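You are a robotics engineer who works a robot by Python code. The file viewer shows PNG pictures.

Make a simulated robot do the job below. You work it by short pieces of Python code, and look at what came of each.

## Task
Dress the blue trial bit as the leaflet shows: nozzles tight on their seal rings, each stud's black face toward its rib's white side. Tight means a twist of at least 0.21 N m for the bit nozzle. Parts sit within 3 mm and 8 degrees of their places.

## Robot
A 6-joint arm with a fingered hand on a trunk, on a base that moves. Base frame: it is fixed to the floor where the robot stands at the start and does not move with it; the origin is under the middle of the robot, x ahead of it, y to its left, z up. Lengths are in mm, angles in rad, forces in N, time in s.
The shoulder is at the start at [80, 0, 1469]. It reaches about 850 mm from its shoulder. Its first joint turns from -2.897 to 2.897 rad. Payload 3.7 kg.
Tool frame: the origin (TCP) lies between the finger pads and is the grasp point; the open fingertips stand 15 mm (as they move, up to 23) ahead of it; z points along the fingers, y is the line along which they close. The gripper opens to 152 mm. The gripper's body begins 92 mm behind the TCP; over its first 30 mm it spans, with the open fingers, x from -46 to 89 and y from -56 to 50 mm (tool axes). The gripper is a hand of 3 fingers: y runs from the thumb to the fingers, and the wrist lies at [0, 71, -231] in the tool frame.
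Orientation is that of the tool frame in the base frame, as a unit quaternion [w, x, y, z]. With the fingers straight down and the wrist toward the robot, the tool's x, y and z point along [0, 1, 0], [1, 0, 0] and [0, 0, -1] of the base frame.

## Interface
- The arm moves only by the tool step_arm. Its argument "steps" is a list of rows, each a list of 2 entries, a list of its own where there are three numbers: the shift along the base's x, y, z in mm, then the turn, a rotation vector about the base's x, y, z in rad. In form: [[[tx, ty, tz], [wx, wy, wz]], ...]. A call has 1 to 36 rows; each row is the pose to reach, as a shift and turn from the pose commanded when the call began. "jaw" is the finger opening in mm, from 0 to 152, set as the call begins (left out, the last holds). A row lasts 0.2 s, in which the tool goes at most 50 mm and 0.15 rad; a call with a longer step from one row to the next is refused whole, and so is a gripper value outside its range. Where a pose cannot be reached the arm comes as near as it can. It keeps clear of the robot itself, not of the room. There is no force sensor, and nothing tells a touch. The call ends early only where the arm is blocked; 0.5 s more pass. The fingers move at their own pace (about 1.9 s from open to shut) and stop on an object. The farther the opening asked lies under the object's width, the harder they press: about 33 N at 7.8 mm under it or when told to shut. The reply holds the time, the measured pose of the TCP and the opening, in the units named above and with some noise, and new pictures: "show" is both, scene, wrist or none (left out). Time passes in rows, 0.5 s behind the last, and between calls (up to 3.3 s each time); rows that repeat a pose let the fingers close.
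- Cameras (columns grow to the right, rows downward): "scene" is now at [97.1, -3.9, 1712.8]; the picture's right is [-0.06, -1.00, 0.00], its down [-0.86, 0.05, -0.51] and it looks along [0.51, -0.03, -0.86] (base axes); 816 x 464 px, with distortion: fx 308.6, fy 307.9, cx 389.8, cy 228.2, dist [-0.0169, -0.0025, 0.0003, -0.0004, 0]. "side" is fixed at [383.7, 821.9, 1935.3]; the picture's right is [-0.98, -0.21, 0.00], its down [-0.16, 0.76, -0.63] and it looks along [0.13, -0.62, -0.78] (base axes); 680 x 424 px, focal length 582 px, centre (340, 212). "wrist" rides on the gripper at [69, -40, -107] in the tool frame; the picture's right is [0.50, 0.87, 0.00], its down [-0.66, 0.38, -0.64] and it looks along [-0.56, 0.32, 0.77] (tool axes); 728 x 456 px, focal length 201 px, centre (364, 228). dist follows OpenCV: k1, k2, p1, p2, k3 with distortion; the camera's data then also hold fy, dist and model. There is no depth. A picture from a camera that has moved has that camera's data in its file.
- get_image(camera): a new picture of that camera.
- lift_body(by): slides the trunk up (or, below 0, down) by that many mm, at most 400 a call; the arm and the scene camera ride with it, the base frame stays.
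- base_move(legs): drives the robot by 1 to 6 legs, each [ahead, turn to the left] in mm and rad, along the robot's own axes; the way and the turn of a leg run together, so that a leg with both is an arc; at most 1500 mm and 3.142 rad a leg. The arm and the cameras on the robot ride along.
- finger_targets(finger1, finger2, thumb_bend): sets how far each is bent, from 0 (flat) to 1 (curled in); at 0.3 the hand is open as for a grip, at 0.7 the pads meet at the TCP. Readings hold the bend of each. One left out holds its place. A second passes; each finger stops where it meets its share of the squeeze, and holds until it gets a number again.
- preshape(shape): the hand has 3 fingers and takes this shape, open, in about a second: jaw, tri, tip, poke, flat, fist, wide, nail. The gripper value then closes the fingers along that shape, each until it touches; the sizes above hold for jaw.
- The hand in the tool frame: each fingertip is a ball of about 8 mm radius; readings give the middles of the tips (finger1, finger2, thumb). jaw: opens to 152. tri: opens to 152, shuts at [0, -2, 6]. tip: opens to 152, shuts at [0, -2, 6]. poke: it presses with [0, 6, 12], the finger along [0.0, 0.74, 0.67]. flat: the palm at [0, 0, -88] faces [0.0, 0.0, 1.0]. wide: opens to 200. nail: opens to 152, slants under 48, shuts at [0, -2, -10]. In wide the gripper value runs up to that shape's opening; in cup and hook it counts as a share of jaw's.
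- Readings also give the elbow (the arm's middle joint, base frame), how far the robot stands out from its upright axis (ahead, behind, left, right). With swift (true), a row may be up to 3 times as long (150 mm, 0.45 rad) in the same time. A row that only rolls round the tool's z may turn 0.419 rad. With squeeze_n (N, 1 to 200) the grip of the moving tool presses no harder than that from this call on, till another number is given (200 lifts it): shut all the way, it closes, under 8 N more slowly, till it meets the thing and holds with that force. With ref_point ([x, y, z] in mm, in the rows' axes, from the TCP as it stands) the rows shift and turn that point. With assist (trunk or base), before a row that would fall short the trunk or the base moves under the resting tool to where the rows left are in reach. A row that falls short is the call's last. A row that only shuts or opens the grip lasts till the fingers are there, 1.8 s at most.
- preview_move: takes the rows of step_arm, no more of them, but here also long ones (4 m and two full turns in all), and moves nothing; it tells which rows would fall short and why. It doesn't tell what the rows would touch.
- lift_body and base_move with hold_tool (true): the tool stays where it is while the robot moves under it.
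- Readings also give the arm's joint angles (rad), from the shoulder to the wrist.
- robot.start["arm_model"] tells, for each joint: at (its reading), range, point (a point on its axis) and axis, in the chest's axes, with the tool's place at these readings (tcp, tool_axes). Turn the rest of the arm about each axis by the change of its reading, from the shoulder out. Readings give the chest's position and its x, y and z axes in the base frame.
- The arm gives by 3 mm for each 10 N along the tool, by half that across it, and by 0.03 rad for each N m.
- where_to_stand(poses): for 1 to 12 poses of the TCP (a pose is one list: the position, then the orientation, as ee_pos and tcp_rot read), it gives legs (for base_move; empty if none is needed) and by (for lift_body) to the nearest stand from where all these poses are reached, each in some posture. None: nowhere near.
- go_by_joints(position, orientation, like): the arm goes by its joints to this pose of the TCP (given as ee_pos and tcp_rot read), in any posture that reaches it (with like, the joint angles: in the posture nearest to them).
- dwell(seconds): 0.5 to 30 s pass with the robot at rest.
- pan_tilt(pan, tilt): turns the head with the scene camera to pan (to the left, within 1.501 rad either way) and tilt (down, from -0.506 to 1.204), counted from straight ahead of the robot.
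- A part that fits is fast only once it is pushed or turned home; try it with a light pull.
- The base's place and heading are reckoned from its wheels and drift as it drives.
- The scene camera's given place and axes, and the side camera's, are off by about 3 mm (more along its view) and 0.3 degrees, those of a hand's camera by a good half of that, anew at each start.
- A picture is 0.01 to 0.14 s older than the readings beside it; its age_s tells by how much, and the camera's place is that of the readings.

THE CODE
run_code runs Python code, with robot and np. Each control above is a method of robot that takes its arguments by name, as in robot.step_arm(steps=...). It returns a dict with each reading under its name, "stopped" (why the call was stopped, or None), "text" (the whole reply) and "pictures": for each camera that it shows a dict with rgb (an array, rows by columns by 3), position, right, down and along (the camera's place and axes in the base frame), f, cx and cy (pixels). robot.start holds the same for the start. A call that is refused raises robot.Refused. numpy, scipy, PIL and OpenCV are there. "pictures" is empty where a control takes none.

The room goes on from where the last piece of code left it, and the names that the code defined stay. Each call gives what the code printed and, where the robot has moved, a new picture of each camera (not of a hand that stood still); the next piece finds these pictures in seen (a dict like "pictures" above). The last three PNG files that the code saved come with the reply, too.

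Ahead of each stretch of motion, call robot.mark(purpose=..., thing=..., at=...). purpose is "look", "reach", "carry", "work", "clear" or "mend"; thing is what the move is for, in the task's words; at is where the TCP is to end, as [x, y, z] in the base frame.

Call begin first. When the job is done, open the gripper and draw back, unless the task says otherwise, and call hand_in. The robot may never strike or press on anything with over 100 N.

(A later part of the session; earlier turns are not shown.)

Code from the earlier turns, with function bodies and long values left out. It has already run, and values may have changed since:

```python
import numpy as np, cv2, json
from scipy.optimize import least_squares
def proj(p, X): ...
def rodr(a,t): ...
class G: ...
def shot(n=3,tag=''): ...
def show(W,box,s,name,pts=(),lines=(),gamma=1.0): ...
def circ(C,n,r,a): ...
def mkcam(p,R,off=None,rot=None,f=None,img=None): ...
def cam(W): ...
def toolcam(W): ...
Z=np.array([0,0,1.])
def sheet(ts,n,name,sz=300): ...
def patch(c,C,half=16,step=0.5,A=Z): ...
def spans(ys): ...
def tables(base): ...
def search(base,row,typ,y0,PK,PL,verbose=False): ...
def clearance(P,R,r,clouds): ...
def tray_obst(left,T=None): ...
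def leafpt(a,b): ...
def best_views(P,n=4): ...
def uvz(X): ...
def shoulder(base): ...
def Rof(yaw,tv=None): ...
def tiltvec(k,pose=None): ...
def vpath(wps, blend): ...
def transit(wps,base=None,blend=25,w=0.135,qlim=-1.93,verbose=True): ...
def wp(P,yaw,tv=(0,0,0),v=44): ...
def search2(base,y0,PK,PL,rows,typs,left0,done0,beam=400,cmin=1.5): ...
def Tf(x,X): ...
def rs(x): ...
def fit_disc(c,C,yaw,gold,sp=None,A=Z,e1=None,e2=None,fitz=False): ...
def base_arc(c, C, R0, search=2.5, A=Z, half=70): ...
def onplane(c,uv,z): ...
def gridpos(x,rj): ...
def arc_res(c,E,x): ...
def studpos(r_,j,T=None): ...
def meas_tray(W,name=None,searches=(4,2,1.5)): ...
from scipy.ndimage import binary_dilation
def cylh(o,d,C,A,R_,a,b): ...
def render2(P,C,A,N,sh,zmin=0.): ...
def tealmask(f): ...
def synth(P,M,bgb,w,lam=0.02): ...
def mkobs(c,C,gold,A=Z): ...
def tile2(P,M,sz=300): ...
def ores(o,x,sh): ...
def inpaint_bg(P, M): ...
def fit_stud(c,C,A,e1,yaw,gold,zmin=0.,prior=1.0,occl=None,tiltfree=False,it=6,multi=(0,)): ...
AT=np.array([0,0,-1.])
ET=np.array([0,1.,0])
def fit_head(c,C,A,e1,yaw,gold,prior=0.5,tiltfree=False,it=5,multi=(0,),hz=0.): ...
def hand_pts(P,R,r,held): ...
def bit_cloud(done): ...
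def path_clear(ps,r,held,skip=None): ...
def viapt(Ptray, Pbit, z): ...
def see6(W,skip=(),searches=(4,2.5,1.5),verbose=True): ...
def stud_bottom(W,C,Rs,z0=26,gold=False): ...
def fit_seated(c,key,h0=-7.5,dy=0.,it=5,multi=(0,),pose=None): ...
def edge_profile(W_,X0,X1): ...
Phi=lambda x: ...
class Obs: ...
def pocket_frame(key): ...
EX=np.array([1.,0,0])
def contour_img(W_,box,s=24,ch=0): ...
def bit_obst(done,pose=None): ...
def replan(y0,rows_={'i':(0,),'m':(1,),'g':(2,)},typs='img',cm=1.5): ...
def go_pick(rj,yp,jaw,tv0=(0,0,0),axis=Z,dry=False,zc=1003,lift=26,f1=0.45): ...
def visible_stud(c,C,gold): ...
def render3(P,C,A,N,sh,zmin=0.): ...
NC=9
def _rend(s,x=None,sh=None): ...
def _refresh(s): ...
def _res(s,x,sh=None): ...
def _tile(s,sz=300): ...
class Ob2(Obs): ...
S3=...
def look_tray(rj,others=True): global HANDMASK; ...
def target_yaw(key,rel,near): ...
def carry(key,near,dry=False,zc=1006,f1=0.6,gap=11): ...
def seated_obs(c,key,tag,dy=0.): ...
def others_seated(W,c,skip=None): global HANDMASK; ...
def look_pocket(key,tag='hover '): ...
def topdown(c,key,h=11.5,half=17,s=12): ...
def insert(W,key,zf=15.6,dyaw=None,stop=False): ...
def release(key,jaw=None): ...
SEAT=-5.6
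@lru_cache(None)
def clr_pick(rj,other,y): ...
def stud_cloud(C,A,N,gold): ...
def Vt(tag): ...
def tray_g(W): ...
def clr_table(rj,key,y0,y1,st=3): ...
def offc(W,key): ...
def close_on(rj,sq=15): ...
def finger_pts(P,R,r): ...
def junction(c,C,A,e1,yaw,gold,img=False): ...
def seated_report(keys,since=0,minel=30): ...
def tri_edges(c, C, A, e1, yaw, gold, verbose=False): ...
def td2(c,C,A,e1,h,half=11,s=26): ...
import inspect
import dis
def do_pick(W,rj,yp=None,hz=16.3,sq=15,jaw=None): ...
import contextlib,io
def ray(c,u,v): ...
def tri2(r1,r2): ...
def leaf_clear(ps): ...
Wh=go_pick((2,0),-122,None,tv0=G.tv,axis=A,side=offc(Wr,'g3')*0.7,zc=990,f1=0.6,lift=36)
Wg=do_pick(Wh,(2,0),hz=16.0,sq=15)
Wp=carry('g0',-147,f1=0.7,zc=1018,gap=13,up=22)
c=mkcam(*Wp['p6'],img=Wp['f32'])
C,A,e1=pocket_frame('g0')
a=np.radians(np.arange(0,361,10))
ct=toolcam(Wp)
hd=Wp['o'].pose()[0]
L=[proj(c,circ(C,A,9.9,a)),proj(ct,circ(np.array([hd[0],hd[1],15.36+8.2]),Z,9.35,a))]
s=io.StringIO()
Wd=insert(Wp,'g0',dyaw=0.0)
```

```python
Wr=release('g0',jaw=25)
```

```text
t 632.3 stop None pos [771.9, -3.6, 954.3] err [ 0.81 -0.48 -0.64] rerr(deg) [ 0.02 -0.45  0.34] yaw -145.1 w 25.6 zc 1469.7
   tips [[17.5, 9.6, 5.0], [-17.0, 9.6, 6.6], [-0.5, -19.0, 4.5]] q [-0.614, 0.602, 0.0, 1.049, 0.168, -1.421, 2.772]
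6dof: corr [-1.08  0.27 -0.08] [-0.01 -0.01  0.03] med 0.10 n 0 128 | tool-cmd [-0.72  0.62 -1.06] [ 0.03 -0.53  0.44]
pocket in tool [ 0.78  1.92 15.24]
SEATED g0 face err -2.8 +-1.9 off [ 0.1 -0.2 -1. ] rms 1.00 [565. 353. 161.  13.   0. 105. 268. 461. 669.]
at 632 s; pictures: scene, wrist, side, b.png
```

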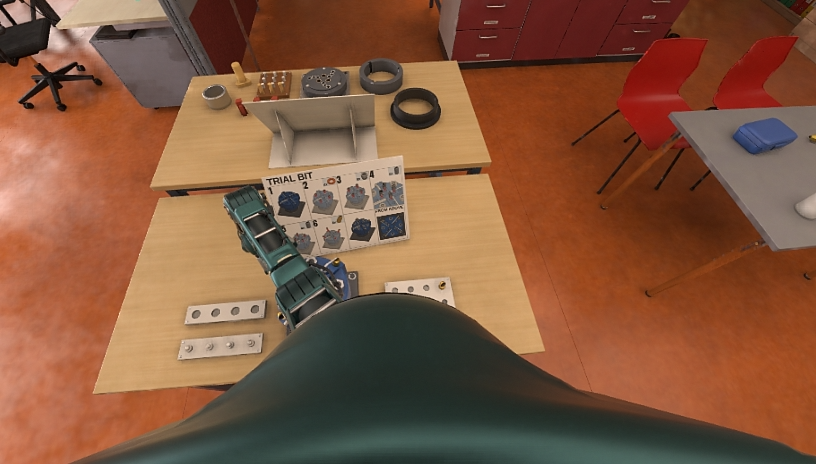

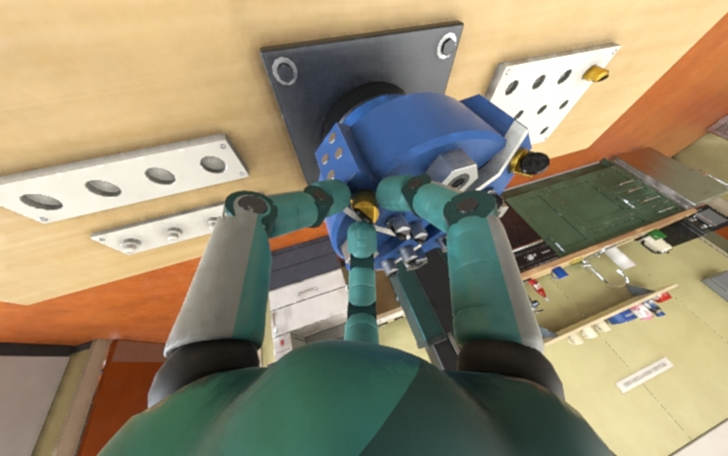

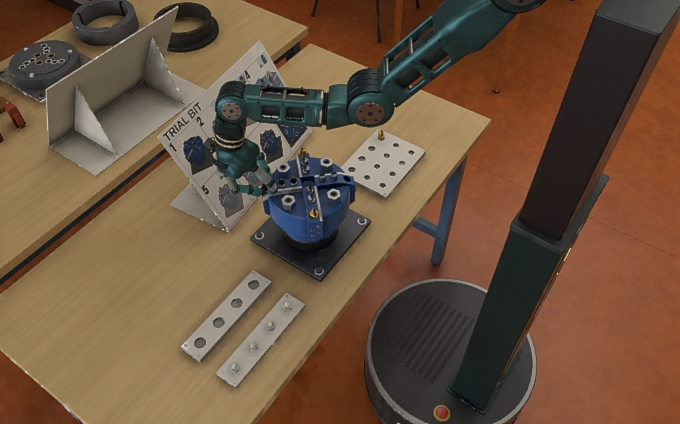

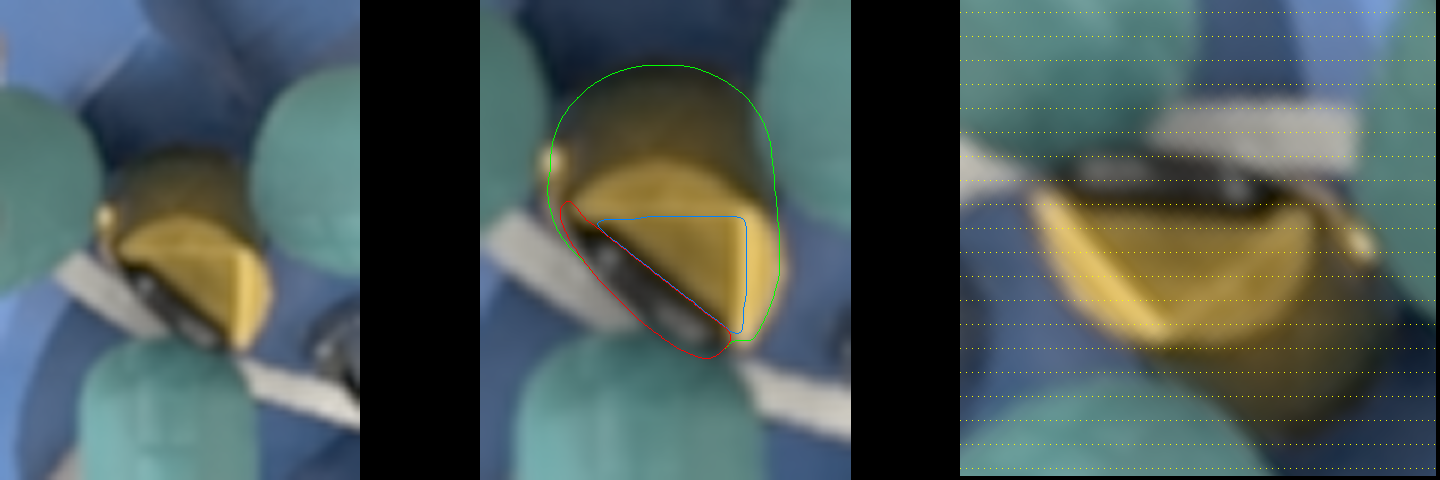

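```python
c=mkcam(*Wr['p6'],img=Wr['f32']); C,A,e1=pocket_frame('g0')
for dz in (0,-1):
    print('tri',[(float(x[0]),x[1]) for x in tri_edges(c,C+(SEAT+dz)*A,A,e1,-3,True)],'junction',np.round(junction(c,C+(SEAT+dz)*A,A,e1,-3,True),2))
c2=mkcam(*Wd['p6'],img=Wd['f32']); o=Wd['o']; p,R=Wd['p6']; Cc=p+R@o.pose()[0]
print('held: tri',[(float(x[0]),x[1]) for x in tri_edges(c2,Cc,A,e1,1,True)],'junction',np.round(junction(c2,Cc,A,e1,1,True),2))
c3=cam(Wh); print('tray (138): tri',[(float(x[0]),x[1]) for x in tri_edges(c3,Wh['g']((2,0)),Z,EX,138,True)],'junction',np.round(junction(c3,Wh['g']((2,0)),Z,EX,138,True),2))
sheet([topdown(c,'g0',h=17.5,s=20),topdown(c2,'g0',h=23.5,s=20)],2,'c.png',680)
replan(round(G.yaw)); clr_table((2,3),'g2',-250,-200,5)
```

```text
tri [(-6.0, 61), (-4.5, 14)] junction [-4.77  0.09 39.64]
tri [(-3.0, 59), (-4.8, 14)] junction [-4.77  0.07 39.69]
held: tri [(-1.2, 67), (0.2, 14)] junction [ 0.03  0.11 31.66]
tray (138): tri [(141.0, 31), (133.0, 24)] junction [138.71   0.13  44.56]
cost 180
    (2, 3) g2 -216 -106 9.0 9.0
pick -250 clr 99.0 m 0.43 | place -141 clr -1.8 m 0.34
pick -245 clr 99.0 m 0.29 | place -136 clr -0.7 m 0.35
pick -240 clr 99.0 m 0.13 | place -131 clr 0.6 m 0.35
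pick -235 clr 99.0 m -0.03 | place -126 clr 2.3 m 0.36
pick -230 clr 99.0 m -0.08 | place -121 clr 4.3 m 0.37
pick -225 clr 99.0 m 0.08 | place -116 clr 6.3 m 0.37
pick -220 clr 99.0 m 0.24 | place -111 clr 8.1 m 0.36
pick -215 clr 99.0 m 0.39 | place -106 clr 10.0 m 0.30
pick -210 clr 99.0 m 0.53 | place -101 clr 11.7 m 0.25
pick -205 clr 99.0 m 0.65 | place -96 clr 12.8 m 0.20
pick -200 clr 99.0 m 0.77 | place -91 clr 11.2 m 0.15
at 632 s; pictures: c.png
```

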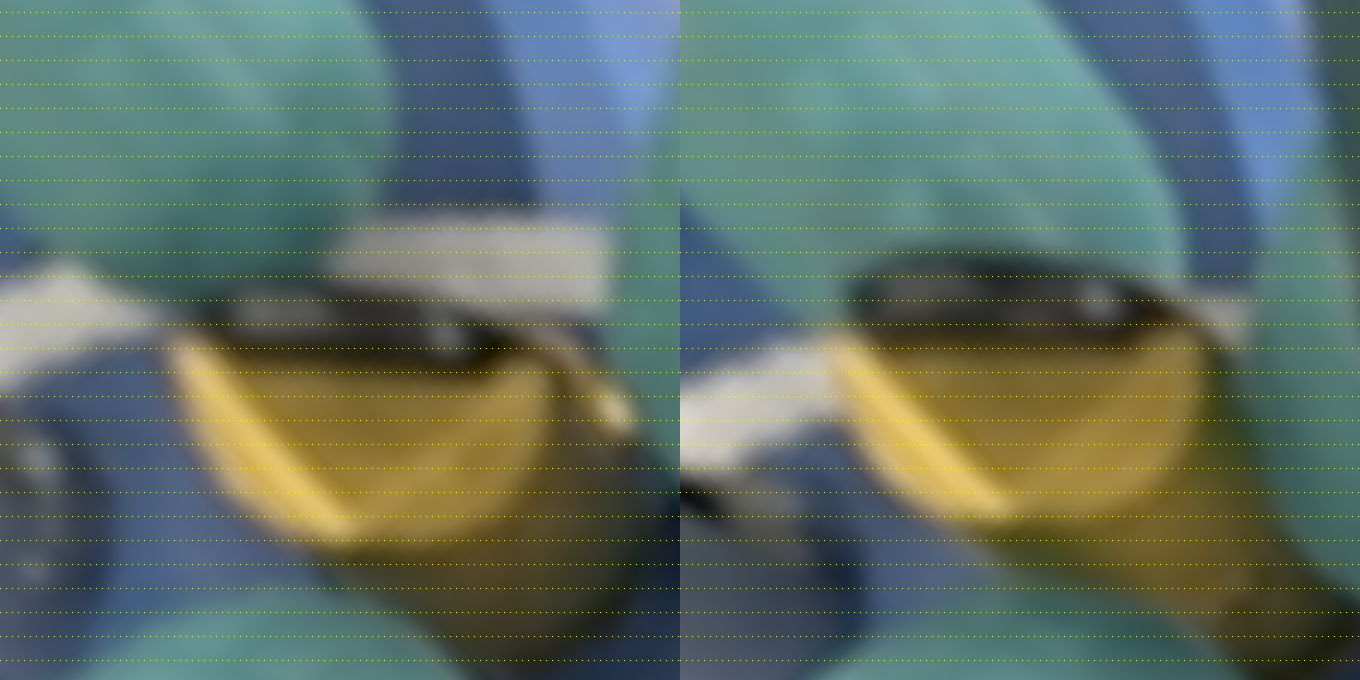

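```python
A=pocket_frame('g0')[1]; print(offc(Wr,'g0'))
for yp,zc,f1 in [(-216,1012,0.3),(-216,1012,0.5),(-214,1020,0.2)]:
    ps=go_pick((2,3),yp,None,tv0=G.tv,axis=A,side=offc(Wr,'g0')*0.8,zc=zc,f1=f1,lift=36,dry=True); print(leaf_clear(ps))
```

```text
[-0.84 -1.41  0.61]
rows 16 relief 0 margin 0.20 max dq 0.28 reach 559
clear [1, 2, 9, 14, 25, 22, 27, 41, 65, 79, 97, 99, 74, 42, 20, 12]
margin [0.22, 0.21, 0.2, 0.2, 0.22, 0.25, 0.3, 0.34, 0.35, 0.36, 0.36, 0.36, 0.35, 0.33, 0.34, 0.35]
[81, 85, 94, 110, 126, 142, 158, 168, 170, 168, 163, 159, 157, 161, 162, 159]
rows 16 relief 0 margin 0.10 max dq 0.27 reach 559
clear [1, 2, 9, 15, 25, 22, 27, 38, 60, 73, 90, 99, 77, 43, 20, 12]
margin [0.22, 0.21, 0.18, 0.14, 0.12, 0.1, 0.1, 0.11, 0.13, 0.16, 0.2, 0.23, 0.27, 0.3, 0.33, 0.35]
[81, 85, 95, 111, 128, 144, 162, 175, 173, 168, 164, 160, 158, 161, 162, 159]
rows 16 relief 0 margin 0.21 max dq 0.28 reach 559
clear [1, 2, 9, 16, 28, 27, 33, 49, 72, 86, 99, 99, 75, 43, 20, 12]
margin [0.22, 0.21, 0.21, 0.23, 0.27, 0.33, 0.39, 0.44, 0.46, 0.45, 0.45, 0.44, 0.42, 0.39, 0.39, 0.41]
[81, 85, 95, 111, 128, 144, 160, 168, 168, 169, 165, 160, 157, 161, 161, 158]
at 632 s; pictures: none, as the robot has not moved
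```

```python
Wh=go_pick((2,3),-215,None,tv0=G.tv,axis=A,side=offc(Wr,'g0')*0.8,zc=1014,f1=0.28,lift=36)
```

```text
rows 16 relief 0 margin 0.20 max dq 0.28 reach 559
clear [1, 2, 9, 14, 26, 23, 29, 42, 66, 80, 98, 99, 74, 42, 20, 12]
margin [0.22, 0.21, 0.2, 0.21, 0.23, 0.27, 0.32, 0.36, 0.38, 0.38, 0.39, 0.38, 0.37, 0.36, 0.36, 0.38]
t 636.0 stop None pos [570.3, -404.8, 822.1] err [ 1.55 -3.02 -0.6 ] rerr(deg) [-0.76 -0.27  0.44] yaw 145.4 w 25.4 zc 1469.7
   tips [[18.3, 10.7, 6.7], [-17.9, 10.4, 6.6], [0.7, -20.9, 6.7]] q [0.56, 0.091, 0.0, 1.302, 0.34, -0.745, 2.599]
tray shift [-0.37 -0.63  0.57] rot -0.05 rms 0.25 [(0, 0), (0, 1), (0, 2), (1, 1), (1, 2), (2, 0), (2, 1), (2, 2), (2, 3)] | pose err [-0.31 -1.47 -1.8 ] | ee err [ 1.55 -3.02 -0.6 ]
   (2, 3) yaw 181.2 +-2.1 (was 184) off [0.  0.4] rms 0.84
stud in tool [-0.93  1.09 44.62]
at 636 s; pictures: scene, wrist, side, a.png
```

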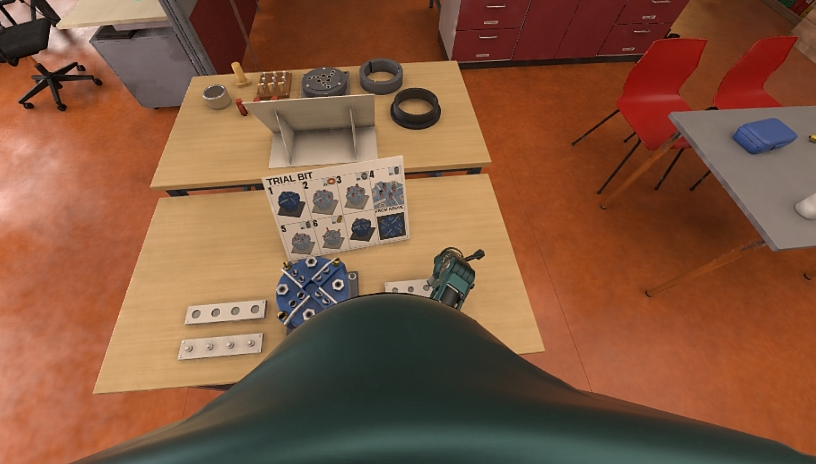

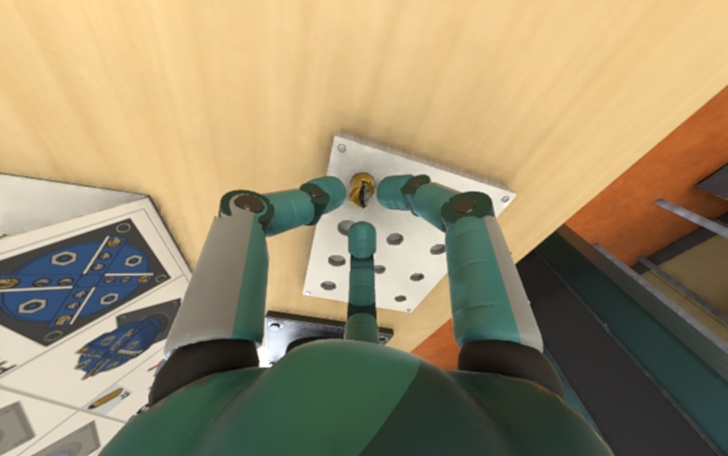

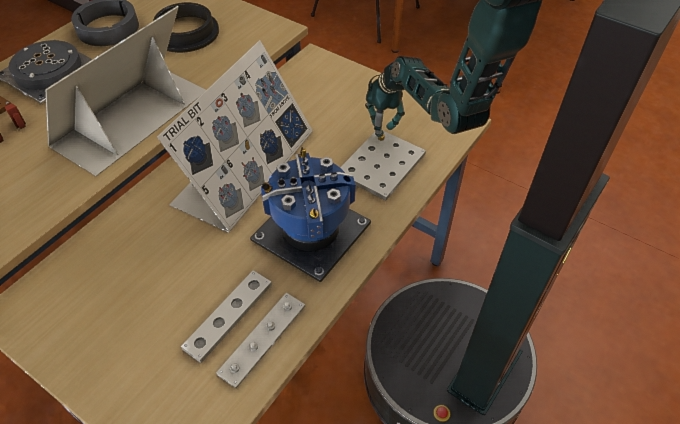

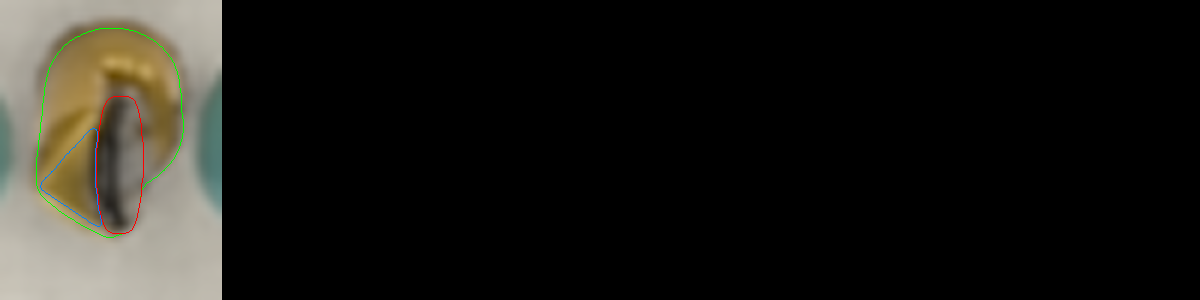

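```python
Wg=do_pick(Wh,(2,3),hz=16.2,sq=15)
```

```text
arm offset [ 0.22 -0.8  -2.37] shift [ -0.07   0.87 -28.93]
tray shift [-0.4  -1.81  0.37] rot -0.18 rms 0.30 [(0, 0), (0, 1), (0, 2), (1, 1), (1, 2), (2, 0), (2, 1), (2, 2), (2, 3)] | pose err [-0.12 -2.13 -1.07] | ee err [ 0.52 -3.88 -0.67]
stud in tool [ 0.83  0.41 16.64]
t 638.1 stop None pos [568.8, -404.4, 792.8] err [ 0.12 -3.48 -0.97] rerr(deg) [-0.72 -0.11  0.44] yaw 145.4 w 16.3 zc 1469.7
   tips [[12.8, 6.8, 6.1], [-14.3, 9.1, 5.3], [0.3, -14.4, 5.0]] q [0.557, 0.12, 0.0, 1.148, 0.391, -0.63, 2.534]
tray shift [-0.49 -1.74  0.19] rot -0.09 rms 0.27 [(0, 0), (0, 1), (1, 1), (1, 2), (2, 0), (2, 1), (2, 2), (2, 3)] | pose err [-0.54 -1.83 -1.37] | ee err [ 0.12 -3.48 -0.97]
stud in tool [ 0.64 -0.17 16.52]
in hand: face 36.3 +-2.1 (expected 38.6) head [-0.11  0.51 16.52] rms 0.98
at 638 s; pictures: scene, wrist, side, b.png
```

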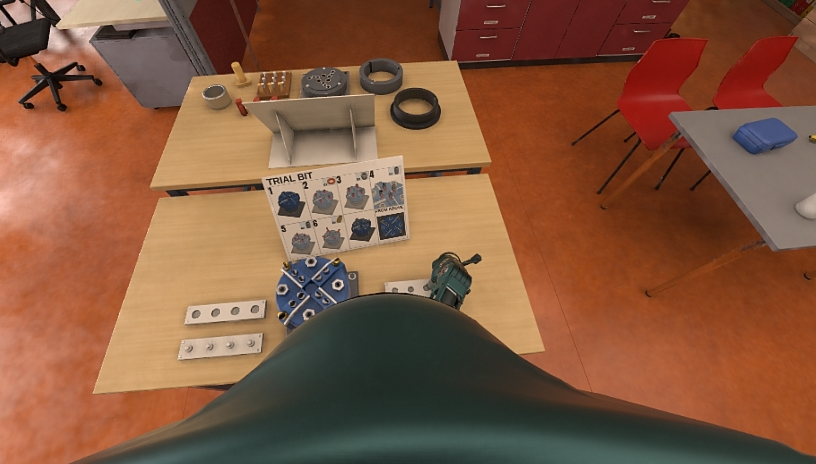

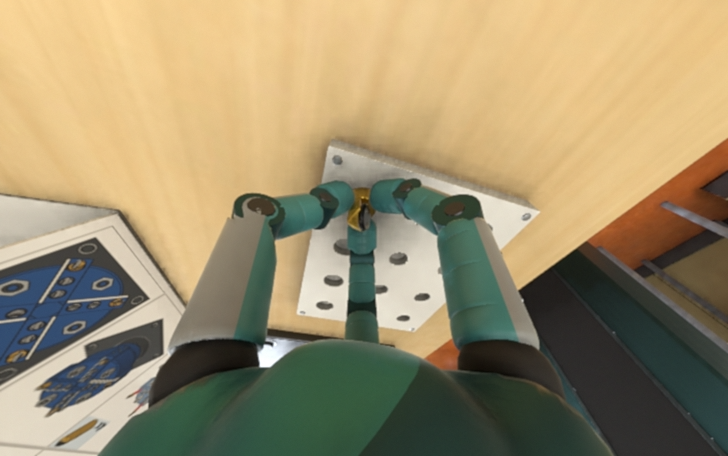

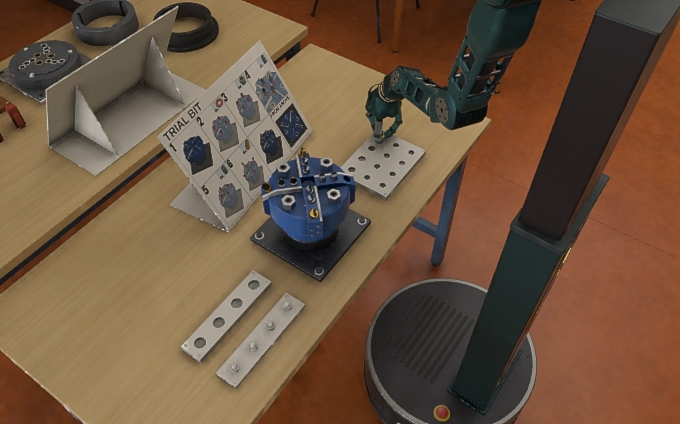

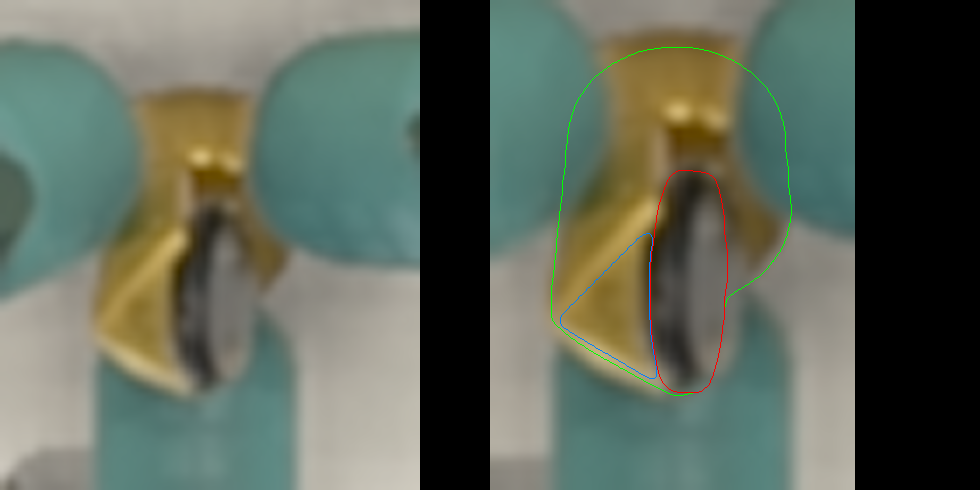

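```python
G.held['rel']=36.5
for zc,f1 in [(1000,0.6),(1000,0.8),(1010,0.7)]:
    print(zc,f1); ps=carry('g2',-106,f1=f1,zc=zc,gap=13,up=22,dry=True)
```

```text
1000 0.6
rows 20 relief 0 margin 0.22 max dq 0.16 reach 542
yaw -215.0 -> -103.4 clear [99, 99, 99, 99, 99, 99, 99, 99, 93, 74, 64, 56, 48, 42, 38, 35, 33, 28, 14, 7]
margin [0.44, 0.41, 0.38, 0.49, 0.58, 0.66, 0.67, 0.57, 0.47, 0.39, 0.31, 0.27, 0.26, 0.26, 0.27, 0.28, 0.25, 0.22, 0.26, 0.28]
1000 0.8
rows 20 relief 0 margin 0.20 max dq 0.14 reach 542
yaw -215.0 -> -103.4 clear [99, 99, 99, 99, 99, 99, 99, 99, 99, 99, 85, 71, 65, 59, 49, 41, 35, 30, 14, 7]
margin [0.44, 0.41, 0.4, 0.52, 0.63, 0.73, 0.78, 0.7, 0.61, 0.52, 0.45, 0.37, 0.31, 0.25, 0.22, 0.2, 0.2, 0.21, 0.26, 0.28]
1010 0.7
rows 20 relief 0 margin 0.21 max dq 0.14 reach 542
yaw -215.0 -> -103.4 clear [99, 99, 99, 99, 99, 99, 99, 99, 99, 90, 77, 69, 62, 54, 47, 41, 36, 29, 14, 7]
margin [0.44, 0.41, 0.39, 0.5, 0.6, 0.69, 0.72, 0.63, 0.54, 0.47, 0.39, 0.32, 0.27, 0.25, 0.25, 0.25, 0.23, 0.21, 0.26, 0.28]
at 638 s; pictures: none, as the robot has not moved
```

```python
Wp=carry('g2',-106,f1=0.7,zc=998,gap=13,up=22)
```

```text
rows 20 relief 0 margin 0.22 max dq 0.14 reach 542
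yaw -215.0 -> -103.4 clear [99, 99, 99, 99, 99, 99, 99, 99, 99, 88, 72, 64, 56, 47, 41, 36, 33, 29, 14, 7]
margin [0.44, 0.41, 0.39, 0.51, 0.61, 0.7, 0.73, 0.65, 0.57, 0.49, 0.42, 0.35, 0.31, 0.29, 0.28, 0.26, 0.23, 0.22, 0.26, 0.28]
t 642.6 stop None pos [581.7, -86.3, 974.1] err [ 1.65 -1.47 -1.55] rerr(deg) [ 0.28 -0.44  0.09] yaw -100.5 w 15.9 zc 1469.7
   tips [[9.9, 5.5, 3.5], [-12.4, 7.3, 4.2], [0.4, -13.5, 4.9]] q [0.157, -0.365, 0.0, 2.171, 1.04, -1.742, 1.325]
6dof: corr [-0.1   0.68 -0.06] [ 0.02  0.05 -0.13] med 0.07 n 0 312 | tool-cmd [-1.08 -0.84 -1.52] [ 0.31 -0.33  0.06]
pocket in tool [ 1.75 -1.29 38.02] axis [ 0.   -0.01 -1.  ]
in hand: face 45.2 +-4.8 (was 36.5) head [ 1.21 -0.56 16.52] (was [-0.11  0.51 16.52] ) rms 2.93 | face error 8.7
end of stud [19.3 19.3 18.7 18.5 18.2 18.1 18.1] expected 24.7
   seated i2 face err -0.6 +-1.7 off [ 0.2 -1.4  2.4] rms 0.75 view az -79 el 69
   seated i1 face err 3.9 +-1.8 off [0.2 0.4 0. ] rms 0.69 view az 26 el 56
   seated m1 face err 2.0 +-1.9 off [0.4 0.6 0.4] rms 0.76 view az 39 el 52
   seated m2 face err -5.4 +-1.9 off [-0.  -0.7  1.5] rms 0.64 view az -68 el 79
   seated g1 face err 0.2 +-1.5 off [ 0.3 -0.6 -1.1] rms 1.30 view az 62 el 27
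at 643 s; pictures: scene, wrist, side, a.png
```

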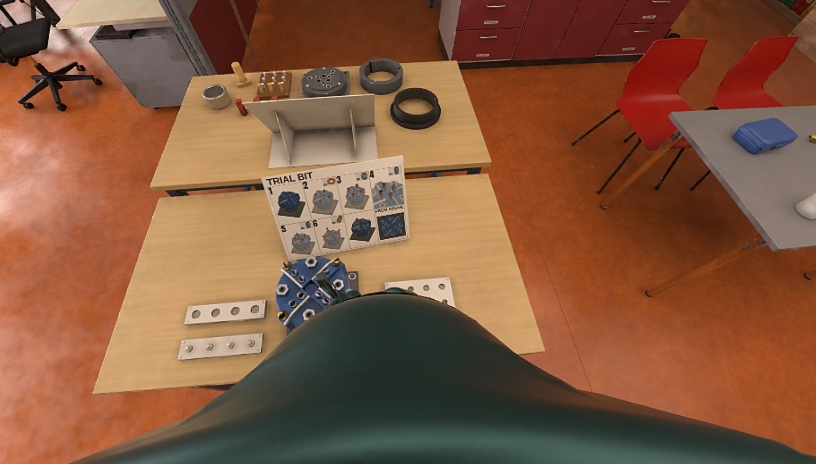

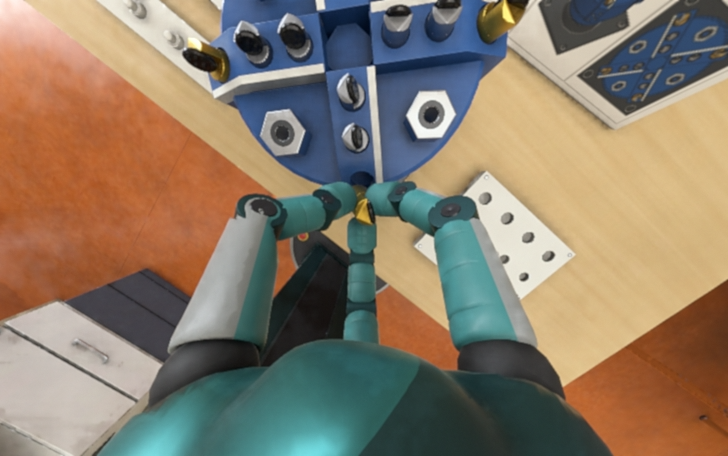

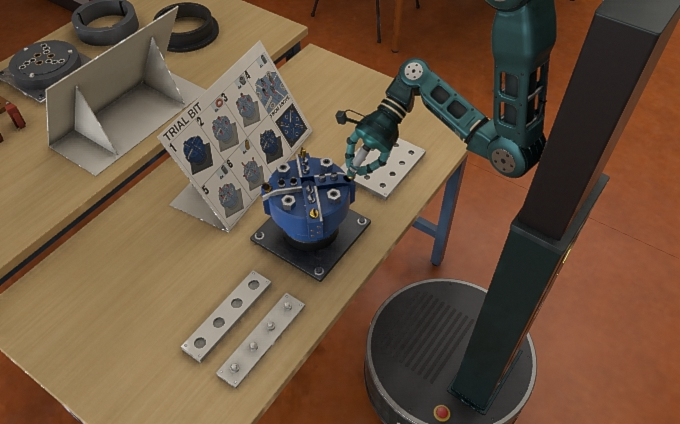

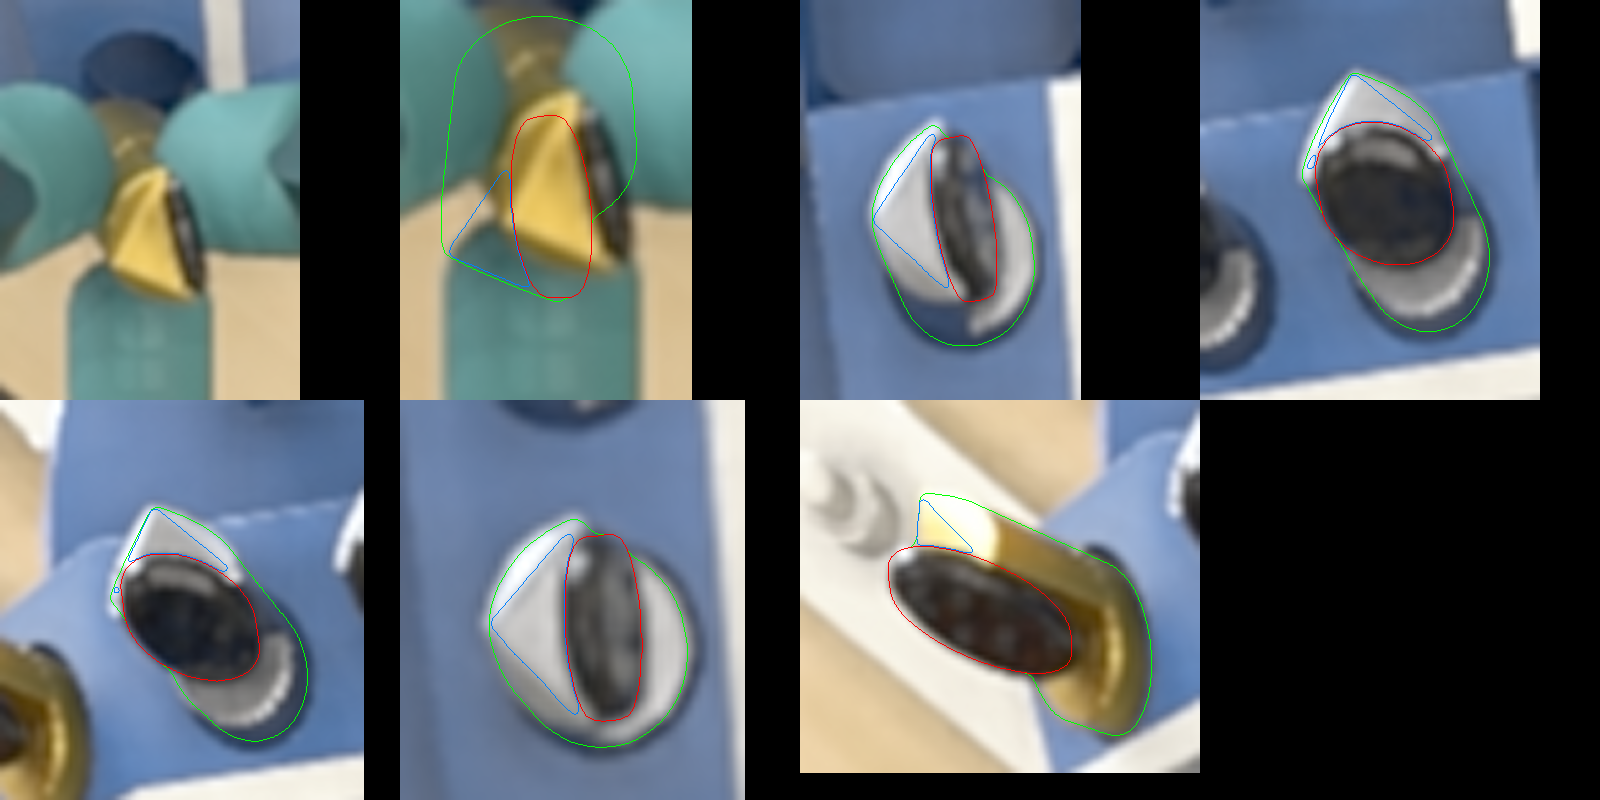

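```python
W1=shot(10,'hover g2 b')
sheet([show(Wg,(332,165,396,245),10,None,gamma=0.7),show(Wp,(332,165,396,245),10,None,gamma=0.7),show(W1,(332,165,396,245),10,None,gamma=0.7)],3,'c.png',640)
print(W1['rd'].keys()); print({k:W1['rd'][k] for k in W1['rd'] if k not in('pictures','text')})
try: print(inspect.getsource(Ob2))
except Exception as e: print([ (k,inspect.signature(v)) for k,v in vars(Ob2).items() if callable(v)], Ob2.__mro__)
```

```text
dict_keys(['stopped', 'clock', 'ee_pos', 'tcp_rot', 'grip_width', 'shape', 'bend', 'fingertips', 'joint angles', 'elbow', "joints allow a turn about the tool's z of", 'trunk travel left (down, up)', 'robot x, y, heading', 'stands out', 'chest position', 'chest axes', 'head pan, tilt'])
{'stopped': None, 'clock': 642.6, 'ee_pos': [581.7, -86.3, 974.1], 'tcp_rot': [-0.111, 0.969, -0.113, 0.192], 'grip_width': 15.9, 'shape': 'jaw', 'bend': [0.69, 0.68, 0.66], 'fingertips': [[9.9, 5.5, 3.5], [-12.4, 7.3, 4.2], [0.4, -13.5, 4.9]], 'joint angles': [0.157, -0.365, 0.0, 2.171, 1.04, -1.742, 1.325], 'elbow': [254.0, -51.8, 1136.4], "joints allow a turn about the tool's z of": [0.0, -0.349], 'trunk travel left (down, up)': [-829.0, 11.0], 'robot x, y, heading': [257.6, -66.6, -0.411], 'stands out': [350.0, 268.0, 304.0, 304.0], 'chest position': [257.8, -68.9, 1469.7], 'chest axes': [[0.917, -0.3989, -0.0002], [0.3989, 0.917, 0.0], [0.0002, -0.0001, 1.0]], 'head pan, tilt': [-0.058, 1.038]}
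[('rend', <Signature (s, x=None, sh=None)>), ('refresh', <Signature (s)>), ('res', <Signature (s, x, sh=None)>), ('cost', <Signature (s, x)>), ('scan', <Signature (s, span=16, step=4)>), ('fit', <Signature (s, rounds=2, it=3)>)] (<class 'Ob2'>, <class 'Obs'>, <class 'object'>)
at 643 s; pictures: c.png
```

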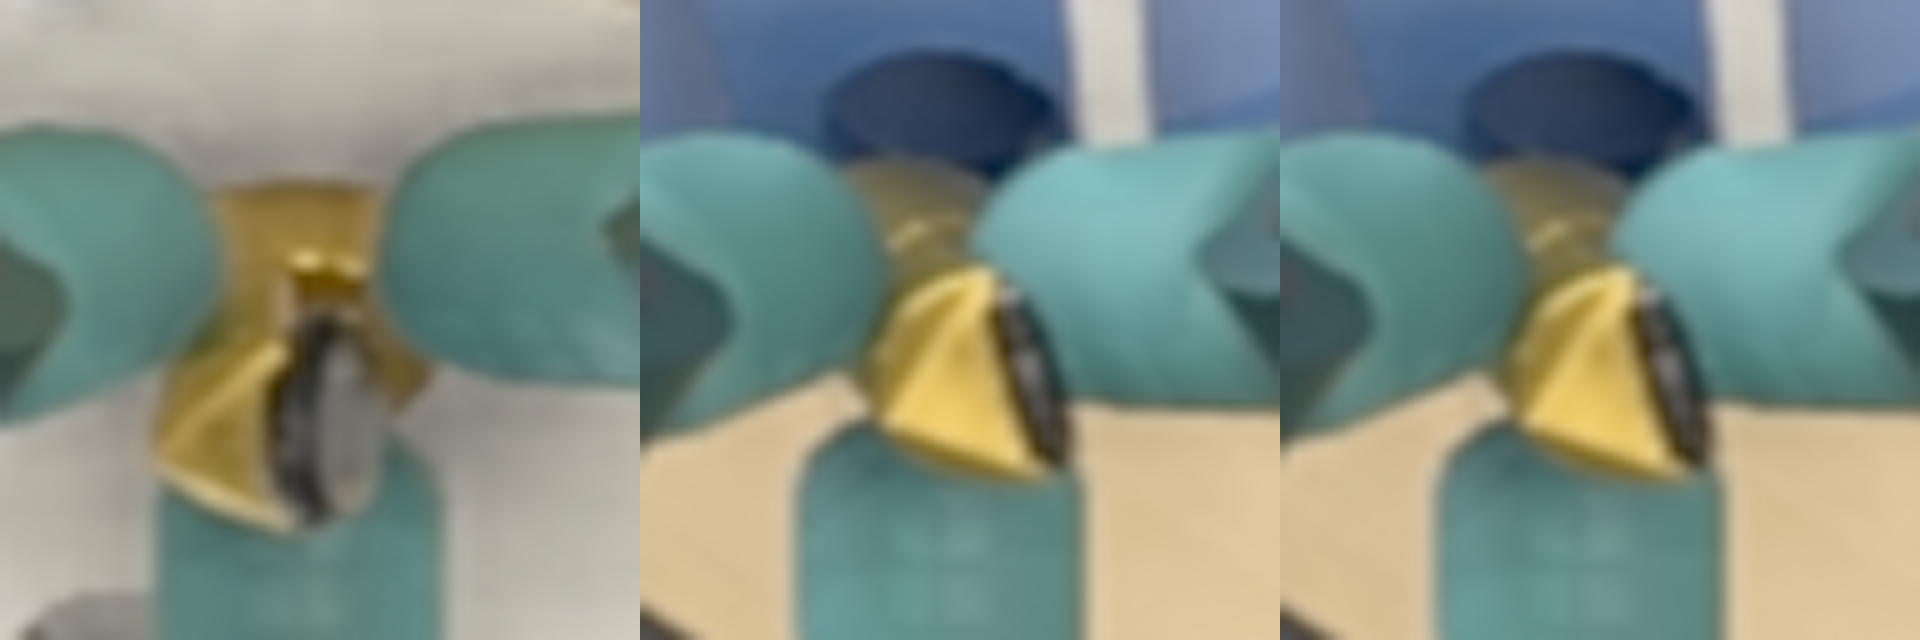

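```python
class Ob6(Ob2):
    def __init__(s,c,x,zmin=-8.2):
        s.c=c; s.gold=True; s.zmin=zmin; s.prior=0; s.zprior=None; s.tag=''
        s.P=patch(c,np.array([0.,0,3]),17,1/3,AT); s.x=np.array(x,float); s.refresh()
    def pose(s,x=None):
        x=s.x if x is None else x; Rt=rodr(np.radians([x[3],x[4],0.])); A=Rt@AT; N=Rt@(np.cos(np.radians(x[2]))*ET+np.sin(np.radians(x[2]))*np.cross(AT,ET))
        return np.array([x[0],x[1],x[5]])-13*A,A,N
    def refresh(s):
        Ob2.refresh(s); M=s.rend(); s.w=(binary_dilation(M[:NC].sum(0)>0.2,iterations=3)*(1-s.alpha)**2).ravel()
    def res(s,x,sh=None):
        return Ob2.res(s,x,sh)[:-5]
    def fit(s,rounds=3):
        for r_ in range(rounds):
            sol=least_squares(s.res,s.x,loss='soft_l1',f_scale=0.35,diff_step=None,x_scale=[.3,.3,2.5,2,2,.5],jac=lambda x:np.array([(s.res(x+d)-s.res(x-d))/(2*d.sum()) for d in np.diag([.2,.2,1.5,1.2,1.2,.3])]).T,max_nfev=8); s.x=sol.x; s.c_=sol.cost; s.refresh()
        s.n=(s.w>0.3).sum(); return s
def keypts(pose):
    C,A,N=pose; T=np.cross(A,N); sh=S3['g']
    return np.array([C+sh[7]*A-sh[8]*N, C+sh[7]*A-1.0*N+sh[9]*T, C+sh[7]*A-1.0*N-sh[9]*T])
ct=toolcam(Wg); o0=Ob6(ct,[-0.11,0.51,36.3,0,0,16.52-13])
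print('grip keypts px',((proj(ct,keypts(o0.pose()))-[332,165])*10).round(0))
o0.fit(); print('grip fit',o0.x.round(1),o0.c_,o0.n)
ct=toolcam(W1); tiles=[o0.tile(400)]; F6=[]
for x0 in ([0,1,45,8,-10,6],[0,1,45,10,-18,6],[0,1,50,0,-15,8],[0,1,40,15,-10,4]):
    o=Ob6(ct,x0); C,A,N=o.pose()
    obs=np.array([[242,428],[348,270],[410,478]])/10+[332,165]-0.5
    def rk(x):
        u=proj(ct,keypts(o.pose(x))); 
        if np.linalg.norm(u[1]-obs[1])>np.linalg.norm(u[2]-obs[1]): u=u[[0,2,1]]
        return np.r_[(u-obs).ravel(),(x-x0)*[0.2,0.2,0.02,0.1,0.1,0.2]]
    o.x=least_squares(rk,o.x).x; o.refresh(); print('kp',o.x.round(1)); o.fit(); print('   fit',o.x.round(1),'cost %.1f'%o.c_,o.n,'A',o.pose()[1].round(2)); tiles.append(o.tile(400)); F6.append(o)
sheet(tiles,5,'c.png',400)
```

```text
Traceback (most recent call last):
  File "code216", line 9, in refresh
    Ob2.refresh(s); M=s.rend(); s.w=(binary_dilation(M[:NC].sum(0)>0.2,iterations=3)*(1-s.alpha)**2).ravel()
    ~~~~~~~~~~~^^^
  File "code119", line 6, in refresh
    x=s.x.copy(); x[2]+=d_; M=s.rend(x); U=np.maximum(U,M[:NC].sum(0)); Hd=np.maximum(Hd,M[[0,1,4,5,6,7,8]].sum(0))
                              ~~~~~~^^^
  File "code119", line 2, in rend
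    def rend(s,x=None,sh=None): return render3(s.P,*s.pose(x),S3['g' if s.gold else 's'] if sh is None else sh,s.zmin)[:11]
                                                    ~~~~~~^^^
  File "code216", line 6, in pose
    x=s.x if x is None else x; Rt=rodr(np.radians([x[3],x[4],0.])); A=Rt@AT; N=Rt@(np.cos(np.radians(x[2]))*ET+np.sin(np.radians(x[2]))*np.cross(AT,ET))
                                  ~~~~^^^^^^^^^^^^^^^^^^^^^^^^^^^^
TypeError: rodr() missing 1 required positional argument: 't'
at 643 s; pictures: none, as the robot has not moved
```

```python
from scipy.spatial.transform import Rotation as Rot_
def _pose6(s,x=None):
    x=s.x if x is None else x; Rt=Rot_.from_rotvec(np.radians([x[3],x[4],0.])).as_matrix(); A=Rt@AT; N=Rt@(np.cos(np.radians(x[2]))*ET+np.sin(np.radians(x[2]))*np.cross(AT,ET))
    return np.array([x[0],x[1],x[5]])-13*A,A,N
Ob6.pose=_pose6
ct=toolcam(Wg); o0=Ob6(ct,[-0.11,0.51,36.3,0,0,16.52-13])
print('grip keypts px',((proj(ct,keypts(o0.pose()))-[332,165])*10).round(0))
o0.fit(); print('grip fit',o0.x.round(1),o0.c_,o0.n)
ct=toolcam(W1); tiles=[o0.tile(400)]; F6=[]
for x0 in ([0,1,45,8,-10,6],[0,1,45,10,-18,6],[0,1,50,0,-15,8],[0,1,40,15,-10,4]):
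    o=Ob6(ct,x0); C,A,N=o.pose()
    obs=np.array([[242,428],[348,270],[410,478]])/10+[332,165]-0.5
    def rk(x):
        u=proj(ct,keypts(o.pose(x))); 
        if np.linalg.norm(u[1]-obs[1])>np.linalg.norm(u[2]-obs[1]): u=u[[0,2,1]]
        return np.r_[(u-obs).ravel(),(x-x0)*[0.2,0.2,0.02,0.1,0.1,0.2]]
    o.x=least_squares(rk,o.x).x; o.refresh(); print('kp',o.x.round(1)); o.fit(); print('   fit',o.x.round(1),'cost %.1f'%o.c_,o.n,'A',o.pose()[1].round(2)); tiles.append(o.tile(400)); F6.append(o)
sheet(tiles,5,'c.png',400)
```

```text
grip keypts px [[157. 579.]
 [271. 463.]
 [301. 664.]]
grip fit [-3.5  2.3 35.8 -1.9 -2.7  7.3] 125.67536455508048 1262
kp [  9.   -1.7  44.9   9.5 -10.7  10.4]
   fit [ 3.1  1.9 37.8 14.7  5.7 24. ] cost 82.6 762 A [-0.1   0.25 -0.96]
kp [  8.1  -1.8  44.6  10.7 -14.2  10.7]
   fit [ 3.1  1.4 32.7 17.4  2.5 24.1] cost 82.7 756 A [-0.04  0.3  -0.95]
kp [  7.6  -0.5  45.3   6.3 -12.9  12.1]
   fit [ 4.4  1.2 38.5 13.2  3.8 20.4] cost 87.5 792 A [-0.07  0.23 -0.97]
kp [  9.7  -2.6  44.5  12.3 -10.8   9. ]
   fit [ 6.1 -0.3 38.8 16.4  5.6 18.1] cost 91.8 787 A [-0.1   0.28 -0.95]
at 643 s; pictures: c.png
```

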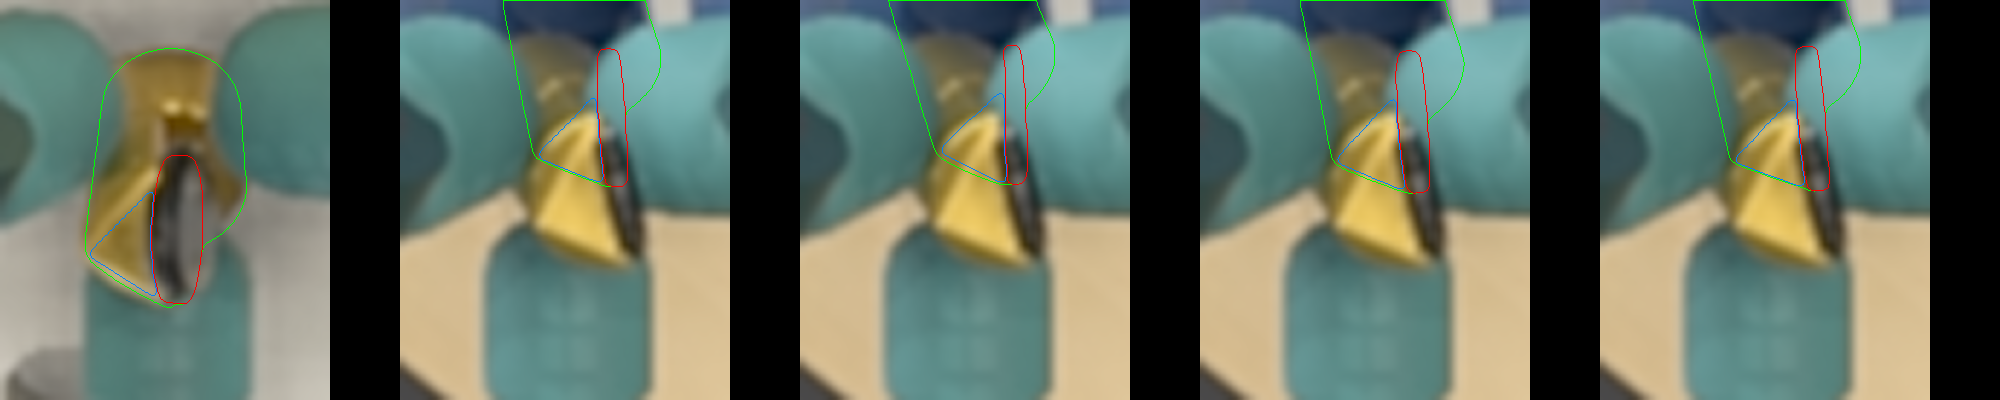

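```python
def sdist(X,pose):
    # distance of a point to the stud's surface (sampled)
    C,A,N=pose; T=np.cross(A,N); return np.min(np.linalg.norm(STP-np.array([(X-C)@N,(X-C)@T,(X-C)@A]),axis=1))
Rs,h1,rd,hd,xd,td,rk_,h2,ap,ww,mm=S3['g']; an=np.radians(np.arange(0,360,3.)); P_=[]
for z in np.arange(-8.2,h1+.01,0.3): P_.append(np.c_[Rs*np.cos(an),Rs*np.sin(an),np.full(len(an),z)])
n_=np.array([np.cos(rk_),0,np.sin(rk_)]); D_=np.array([xd,0,hd]); u_=np.array([-np.sin(rk_),0,np.cos(rk_)])
for rr in np.arange(0.2,rd+.01,0.3): P_.append(D_+rr*(np.cos(an)[:,None]*u_+np.sin(an)[:,None]*np.array([0,1,0])))
for t in np.arange(0,td,0.4): P_.append(D_-t*n_+rd*(np.cos(an)[:,None]*u_+np.sin(an)[:,None]*np.array([0,1,0])))
for rr in np.arange(0.3,Rs,0.4): P_.append(np.c_[rr*np.cos(an),rr*np.sin(an),np.full(len(an),h1)])
for z in np.arange(h1,19.5,0.3):
    Q=np.c_[Rs*np.cos(an),Rs*np.sin(an),np.full(len(an),z)]; P_.append(Q[(Q-D_+td*n_)@n_<0])
STP=np.vstack(P_)
tips=lambda W:np.array(W['rd']['fingertips'])
pg=Ob6(toolcam(Wg),[-0.11,0.51,36.3,0,0,16.52-13]).pose(); print('grip contact dist',[round(sdist(t,pg),1) for t in tips(Wg)])
ct=toolcam(W1); tiles=[]; F6=[]; TP=tips(W1)
obs=np.array([[242,535],[348,337],[410,597]])/10+[332,165]
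def res6(s,x,sh=None):
    return np.r_[Ob2.res(s,x,sh)[:-5],[(sdist(t,s.pose(x))-s.rt)*s.wc for t in s.tips for _ in range(6)]]
Ob6.res=res6; Ob6.rt=6.6; Ob6.wc=0.5; Ob6.tips=TP
for x0 in ([0,1,45,8,-10,6],[0,1,45,10,-18,6],[0,1,50,0,-15,8],[0,1,40,15,-10,4]):
    o=Ob6(ct,x0)
    def rk(x):
        u=proj(ct,keypts(o.pose(x))); return np.r_[(u-obs).ravel(),(x-x0)*[0.05,0.05,0.02,0.03,0.03,0.05],[(sdist(t,o.pose(x))-6.6)*0.7 for t in TP]]
    s_=least_squares(rk,o.x); o.x=s_.x; o.refresh(); print('kp',o.x.round(1),s_.fun[:6].round(1)); o.fit(); print('   fit',o.x.round(1),'cost %.1f'%o.c_,o.n,'A',o.pose()[1].round(2),[round(sdist(t,o.pose()),1) for t in TP]); tiles.append(o.tile(480)); F6.append(o)
sheet(tiles,4,'c.png',480)
```

```text
grip contact dist [np.float64(5.0), np.float64(7.2), np.float64(5.6)]
kp [  4.    0.8  42.8   3.5 -28.5   1.9] [ 0.6 -1.2 -0.8  1.3 -0.1  0.1]
   fit [  0.6   2.7  43.9   0.5 -24.1   7.6] cost 107.5 893 A [ 0.41  0.01 -0.91] [np.float64(4.3), np.float64(4.7), np.float64(7.0)]
kp [  4.    0.7  42.6   3.9 -28.7   1.9] [ 0.7 -1.2 -0.8  1.3 -0.1  0.1]
   fit [  1.1   2.1  41.6   2.8 -25.1   6.8] cost 110.2 896 A [ 0.42  0.05 -0.9 ] [np.float64(4.2), np.float64(5.0), np.float64(6.4)]
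kp [  4.1   0.9  43.2   2.7 -28.1   1.9] [ 0.6 -1.2 -0.9  1.3 -0.   0.1]
   fit [  0.7   3.1  43.9  -0.8 -23.4   7.7] cost 103.2 884 A [ 0.4  -0.01 -0.92] [np.float64(4.1), np.float64(4.7), np.float64(7.3)]
kp [  4.2   0.8  43.1   3.1 -27.3   2. ] [ 0.6 -1.2 -0.8  1.3 -0.1  0. ]
   fit [  0.6   3.1  43.9  -0.7 -23.3   7.9] cost 103.3 884 A [ 0.39 -0.01 -0.92] [np.float64(4.1), np.float64(4.7), np.float64(7.3)]
at 643 s; pictures: c.png
```

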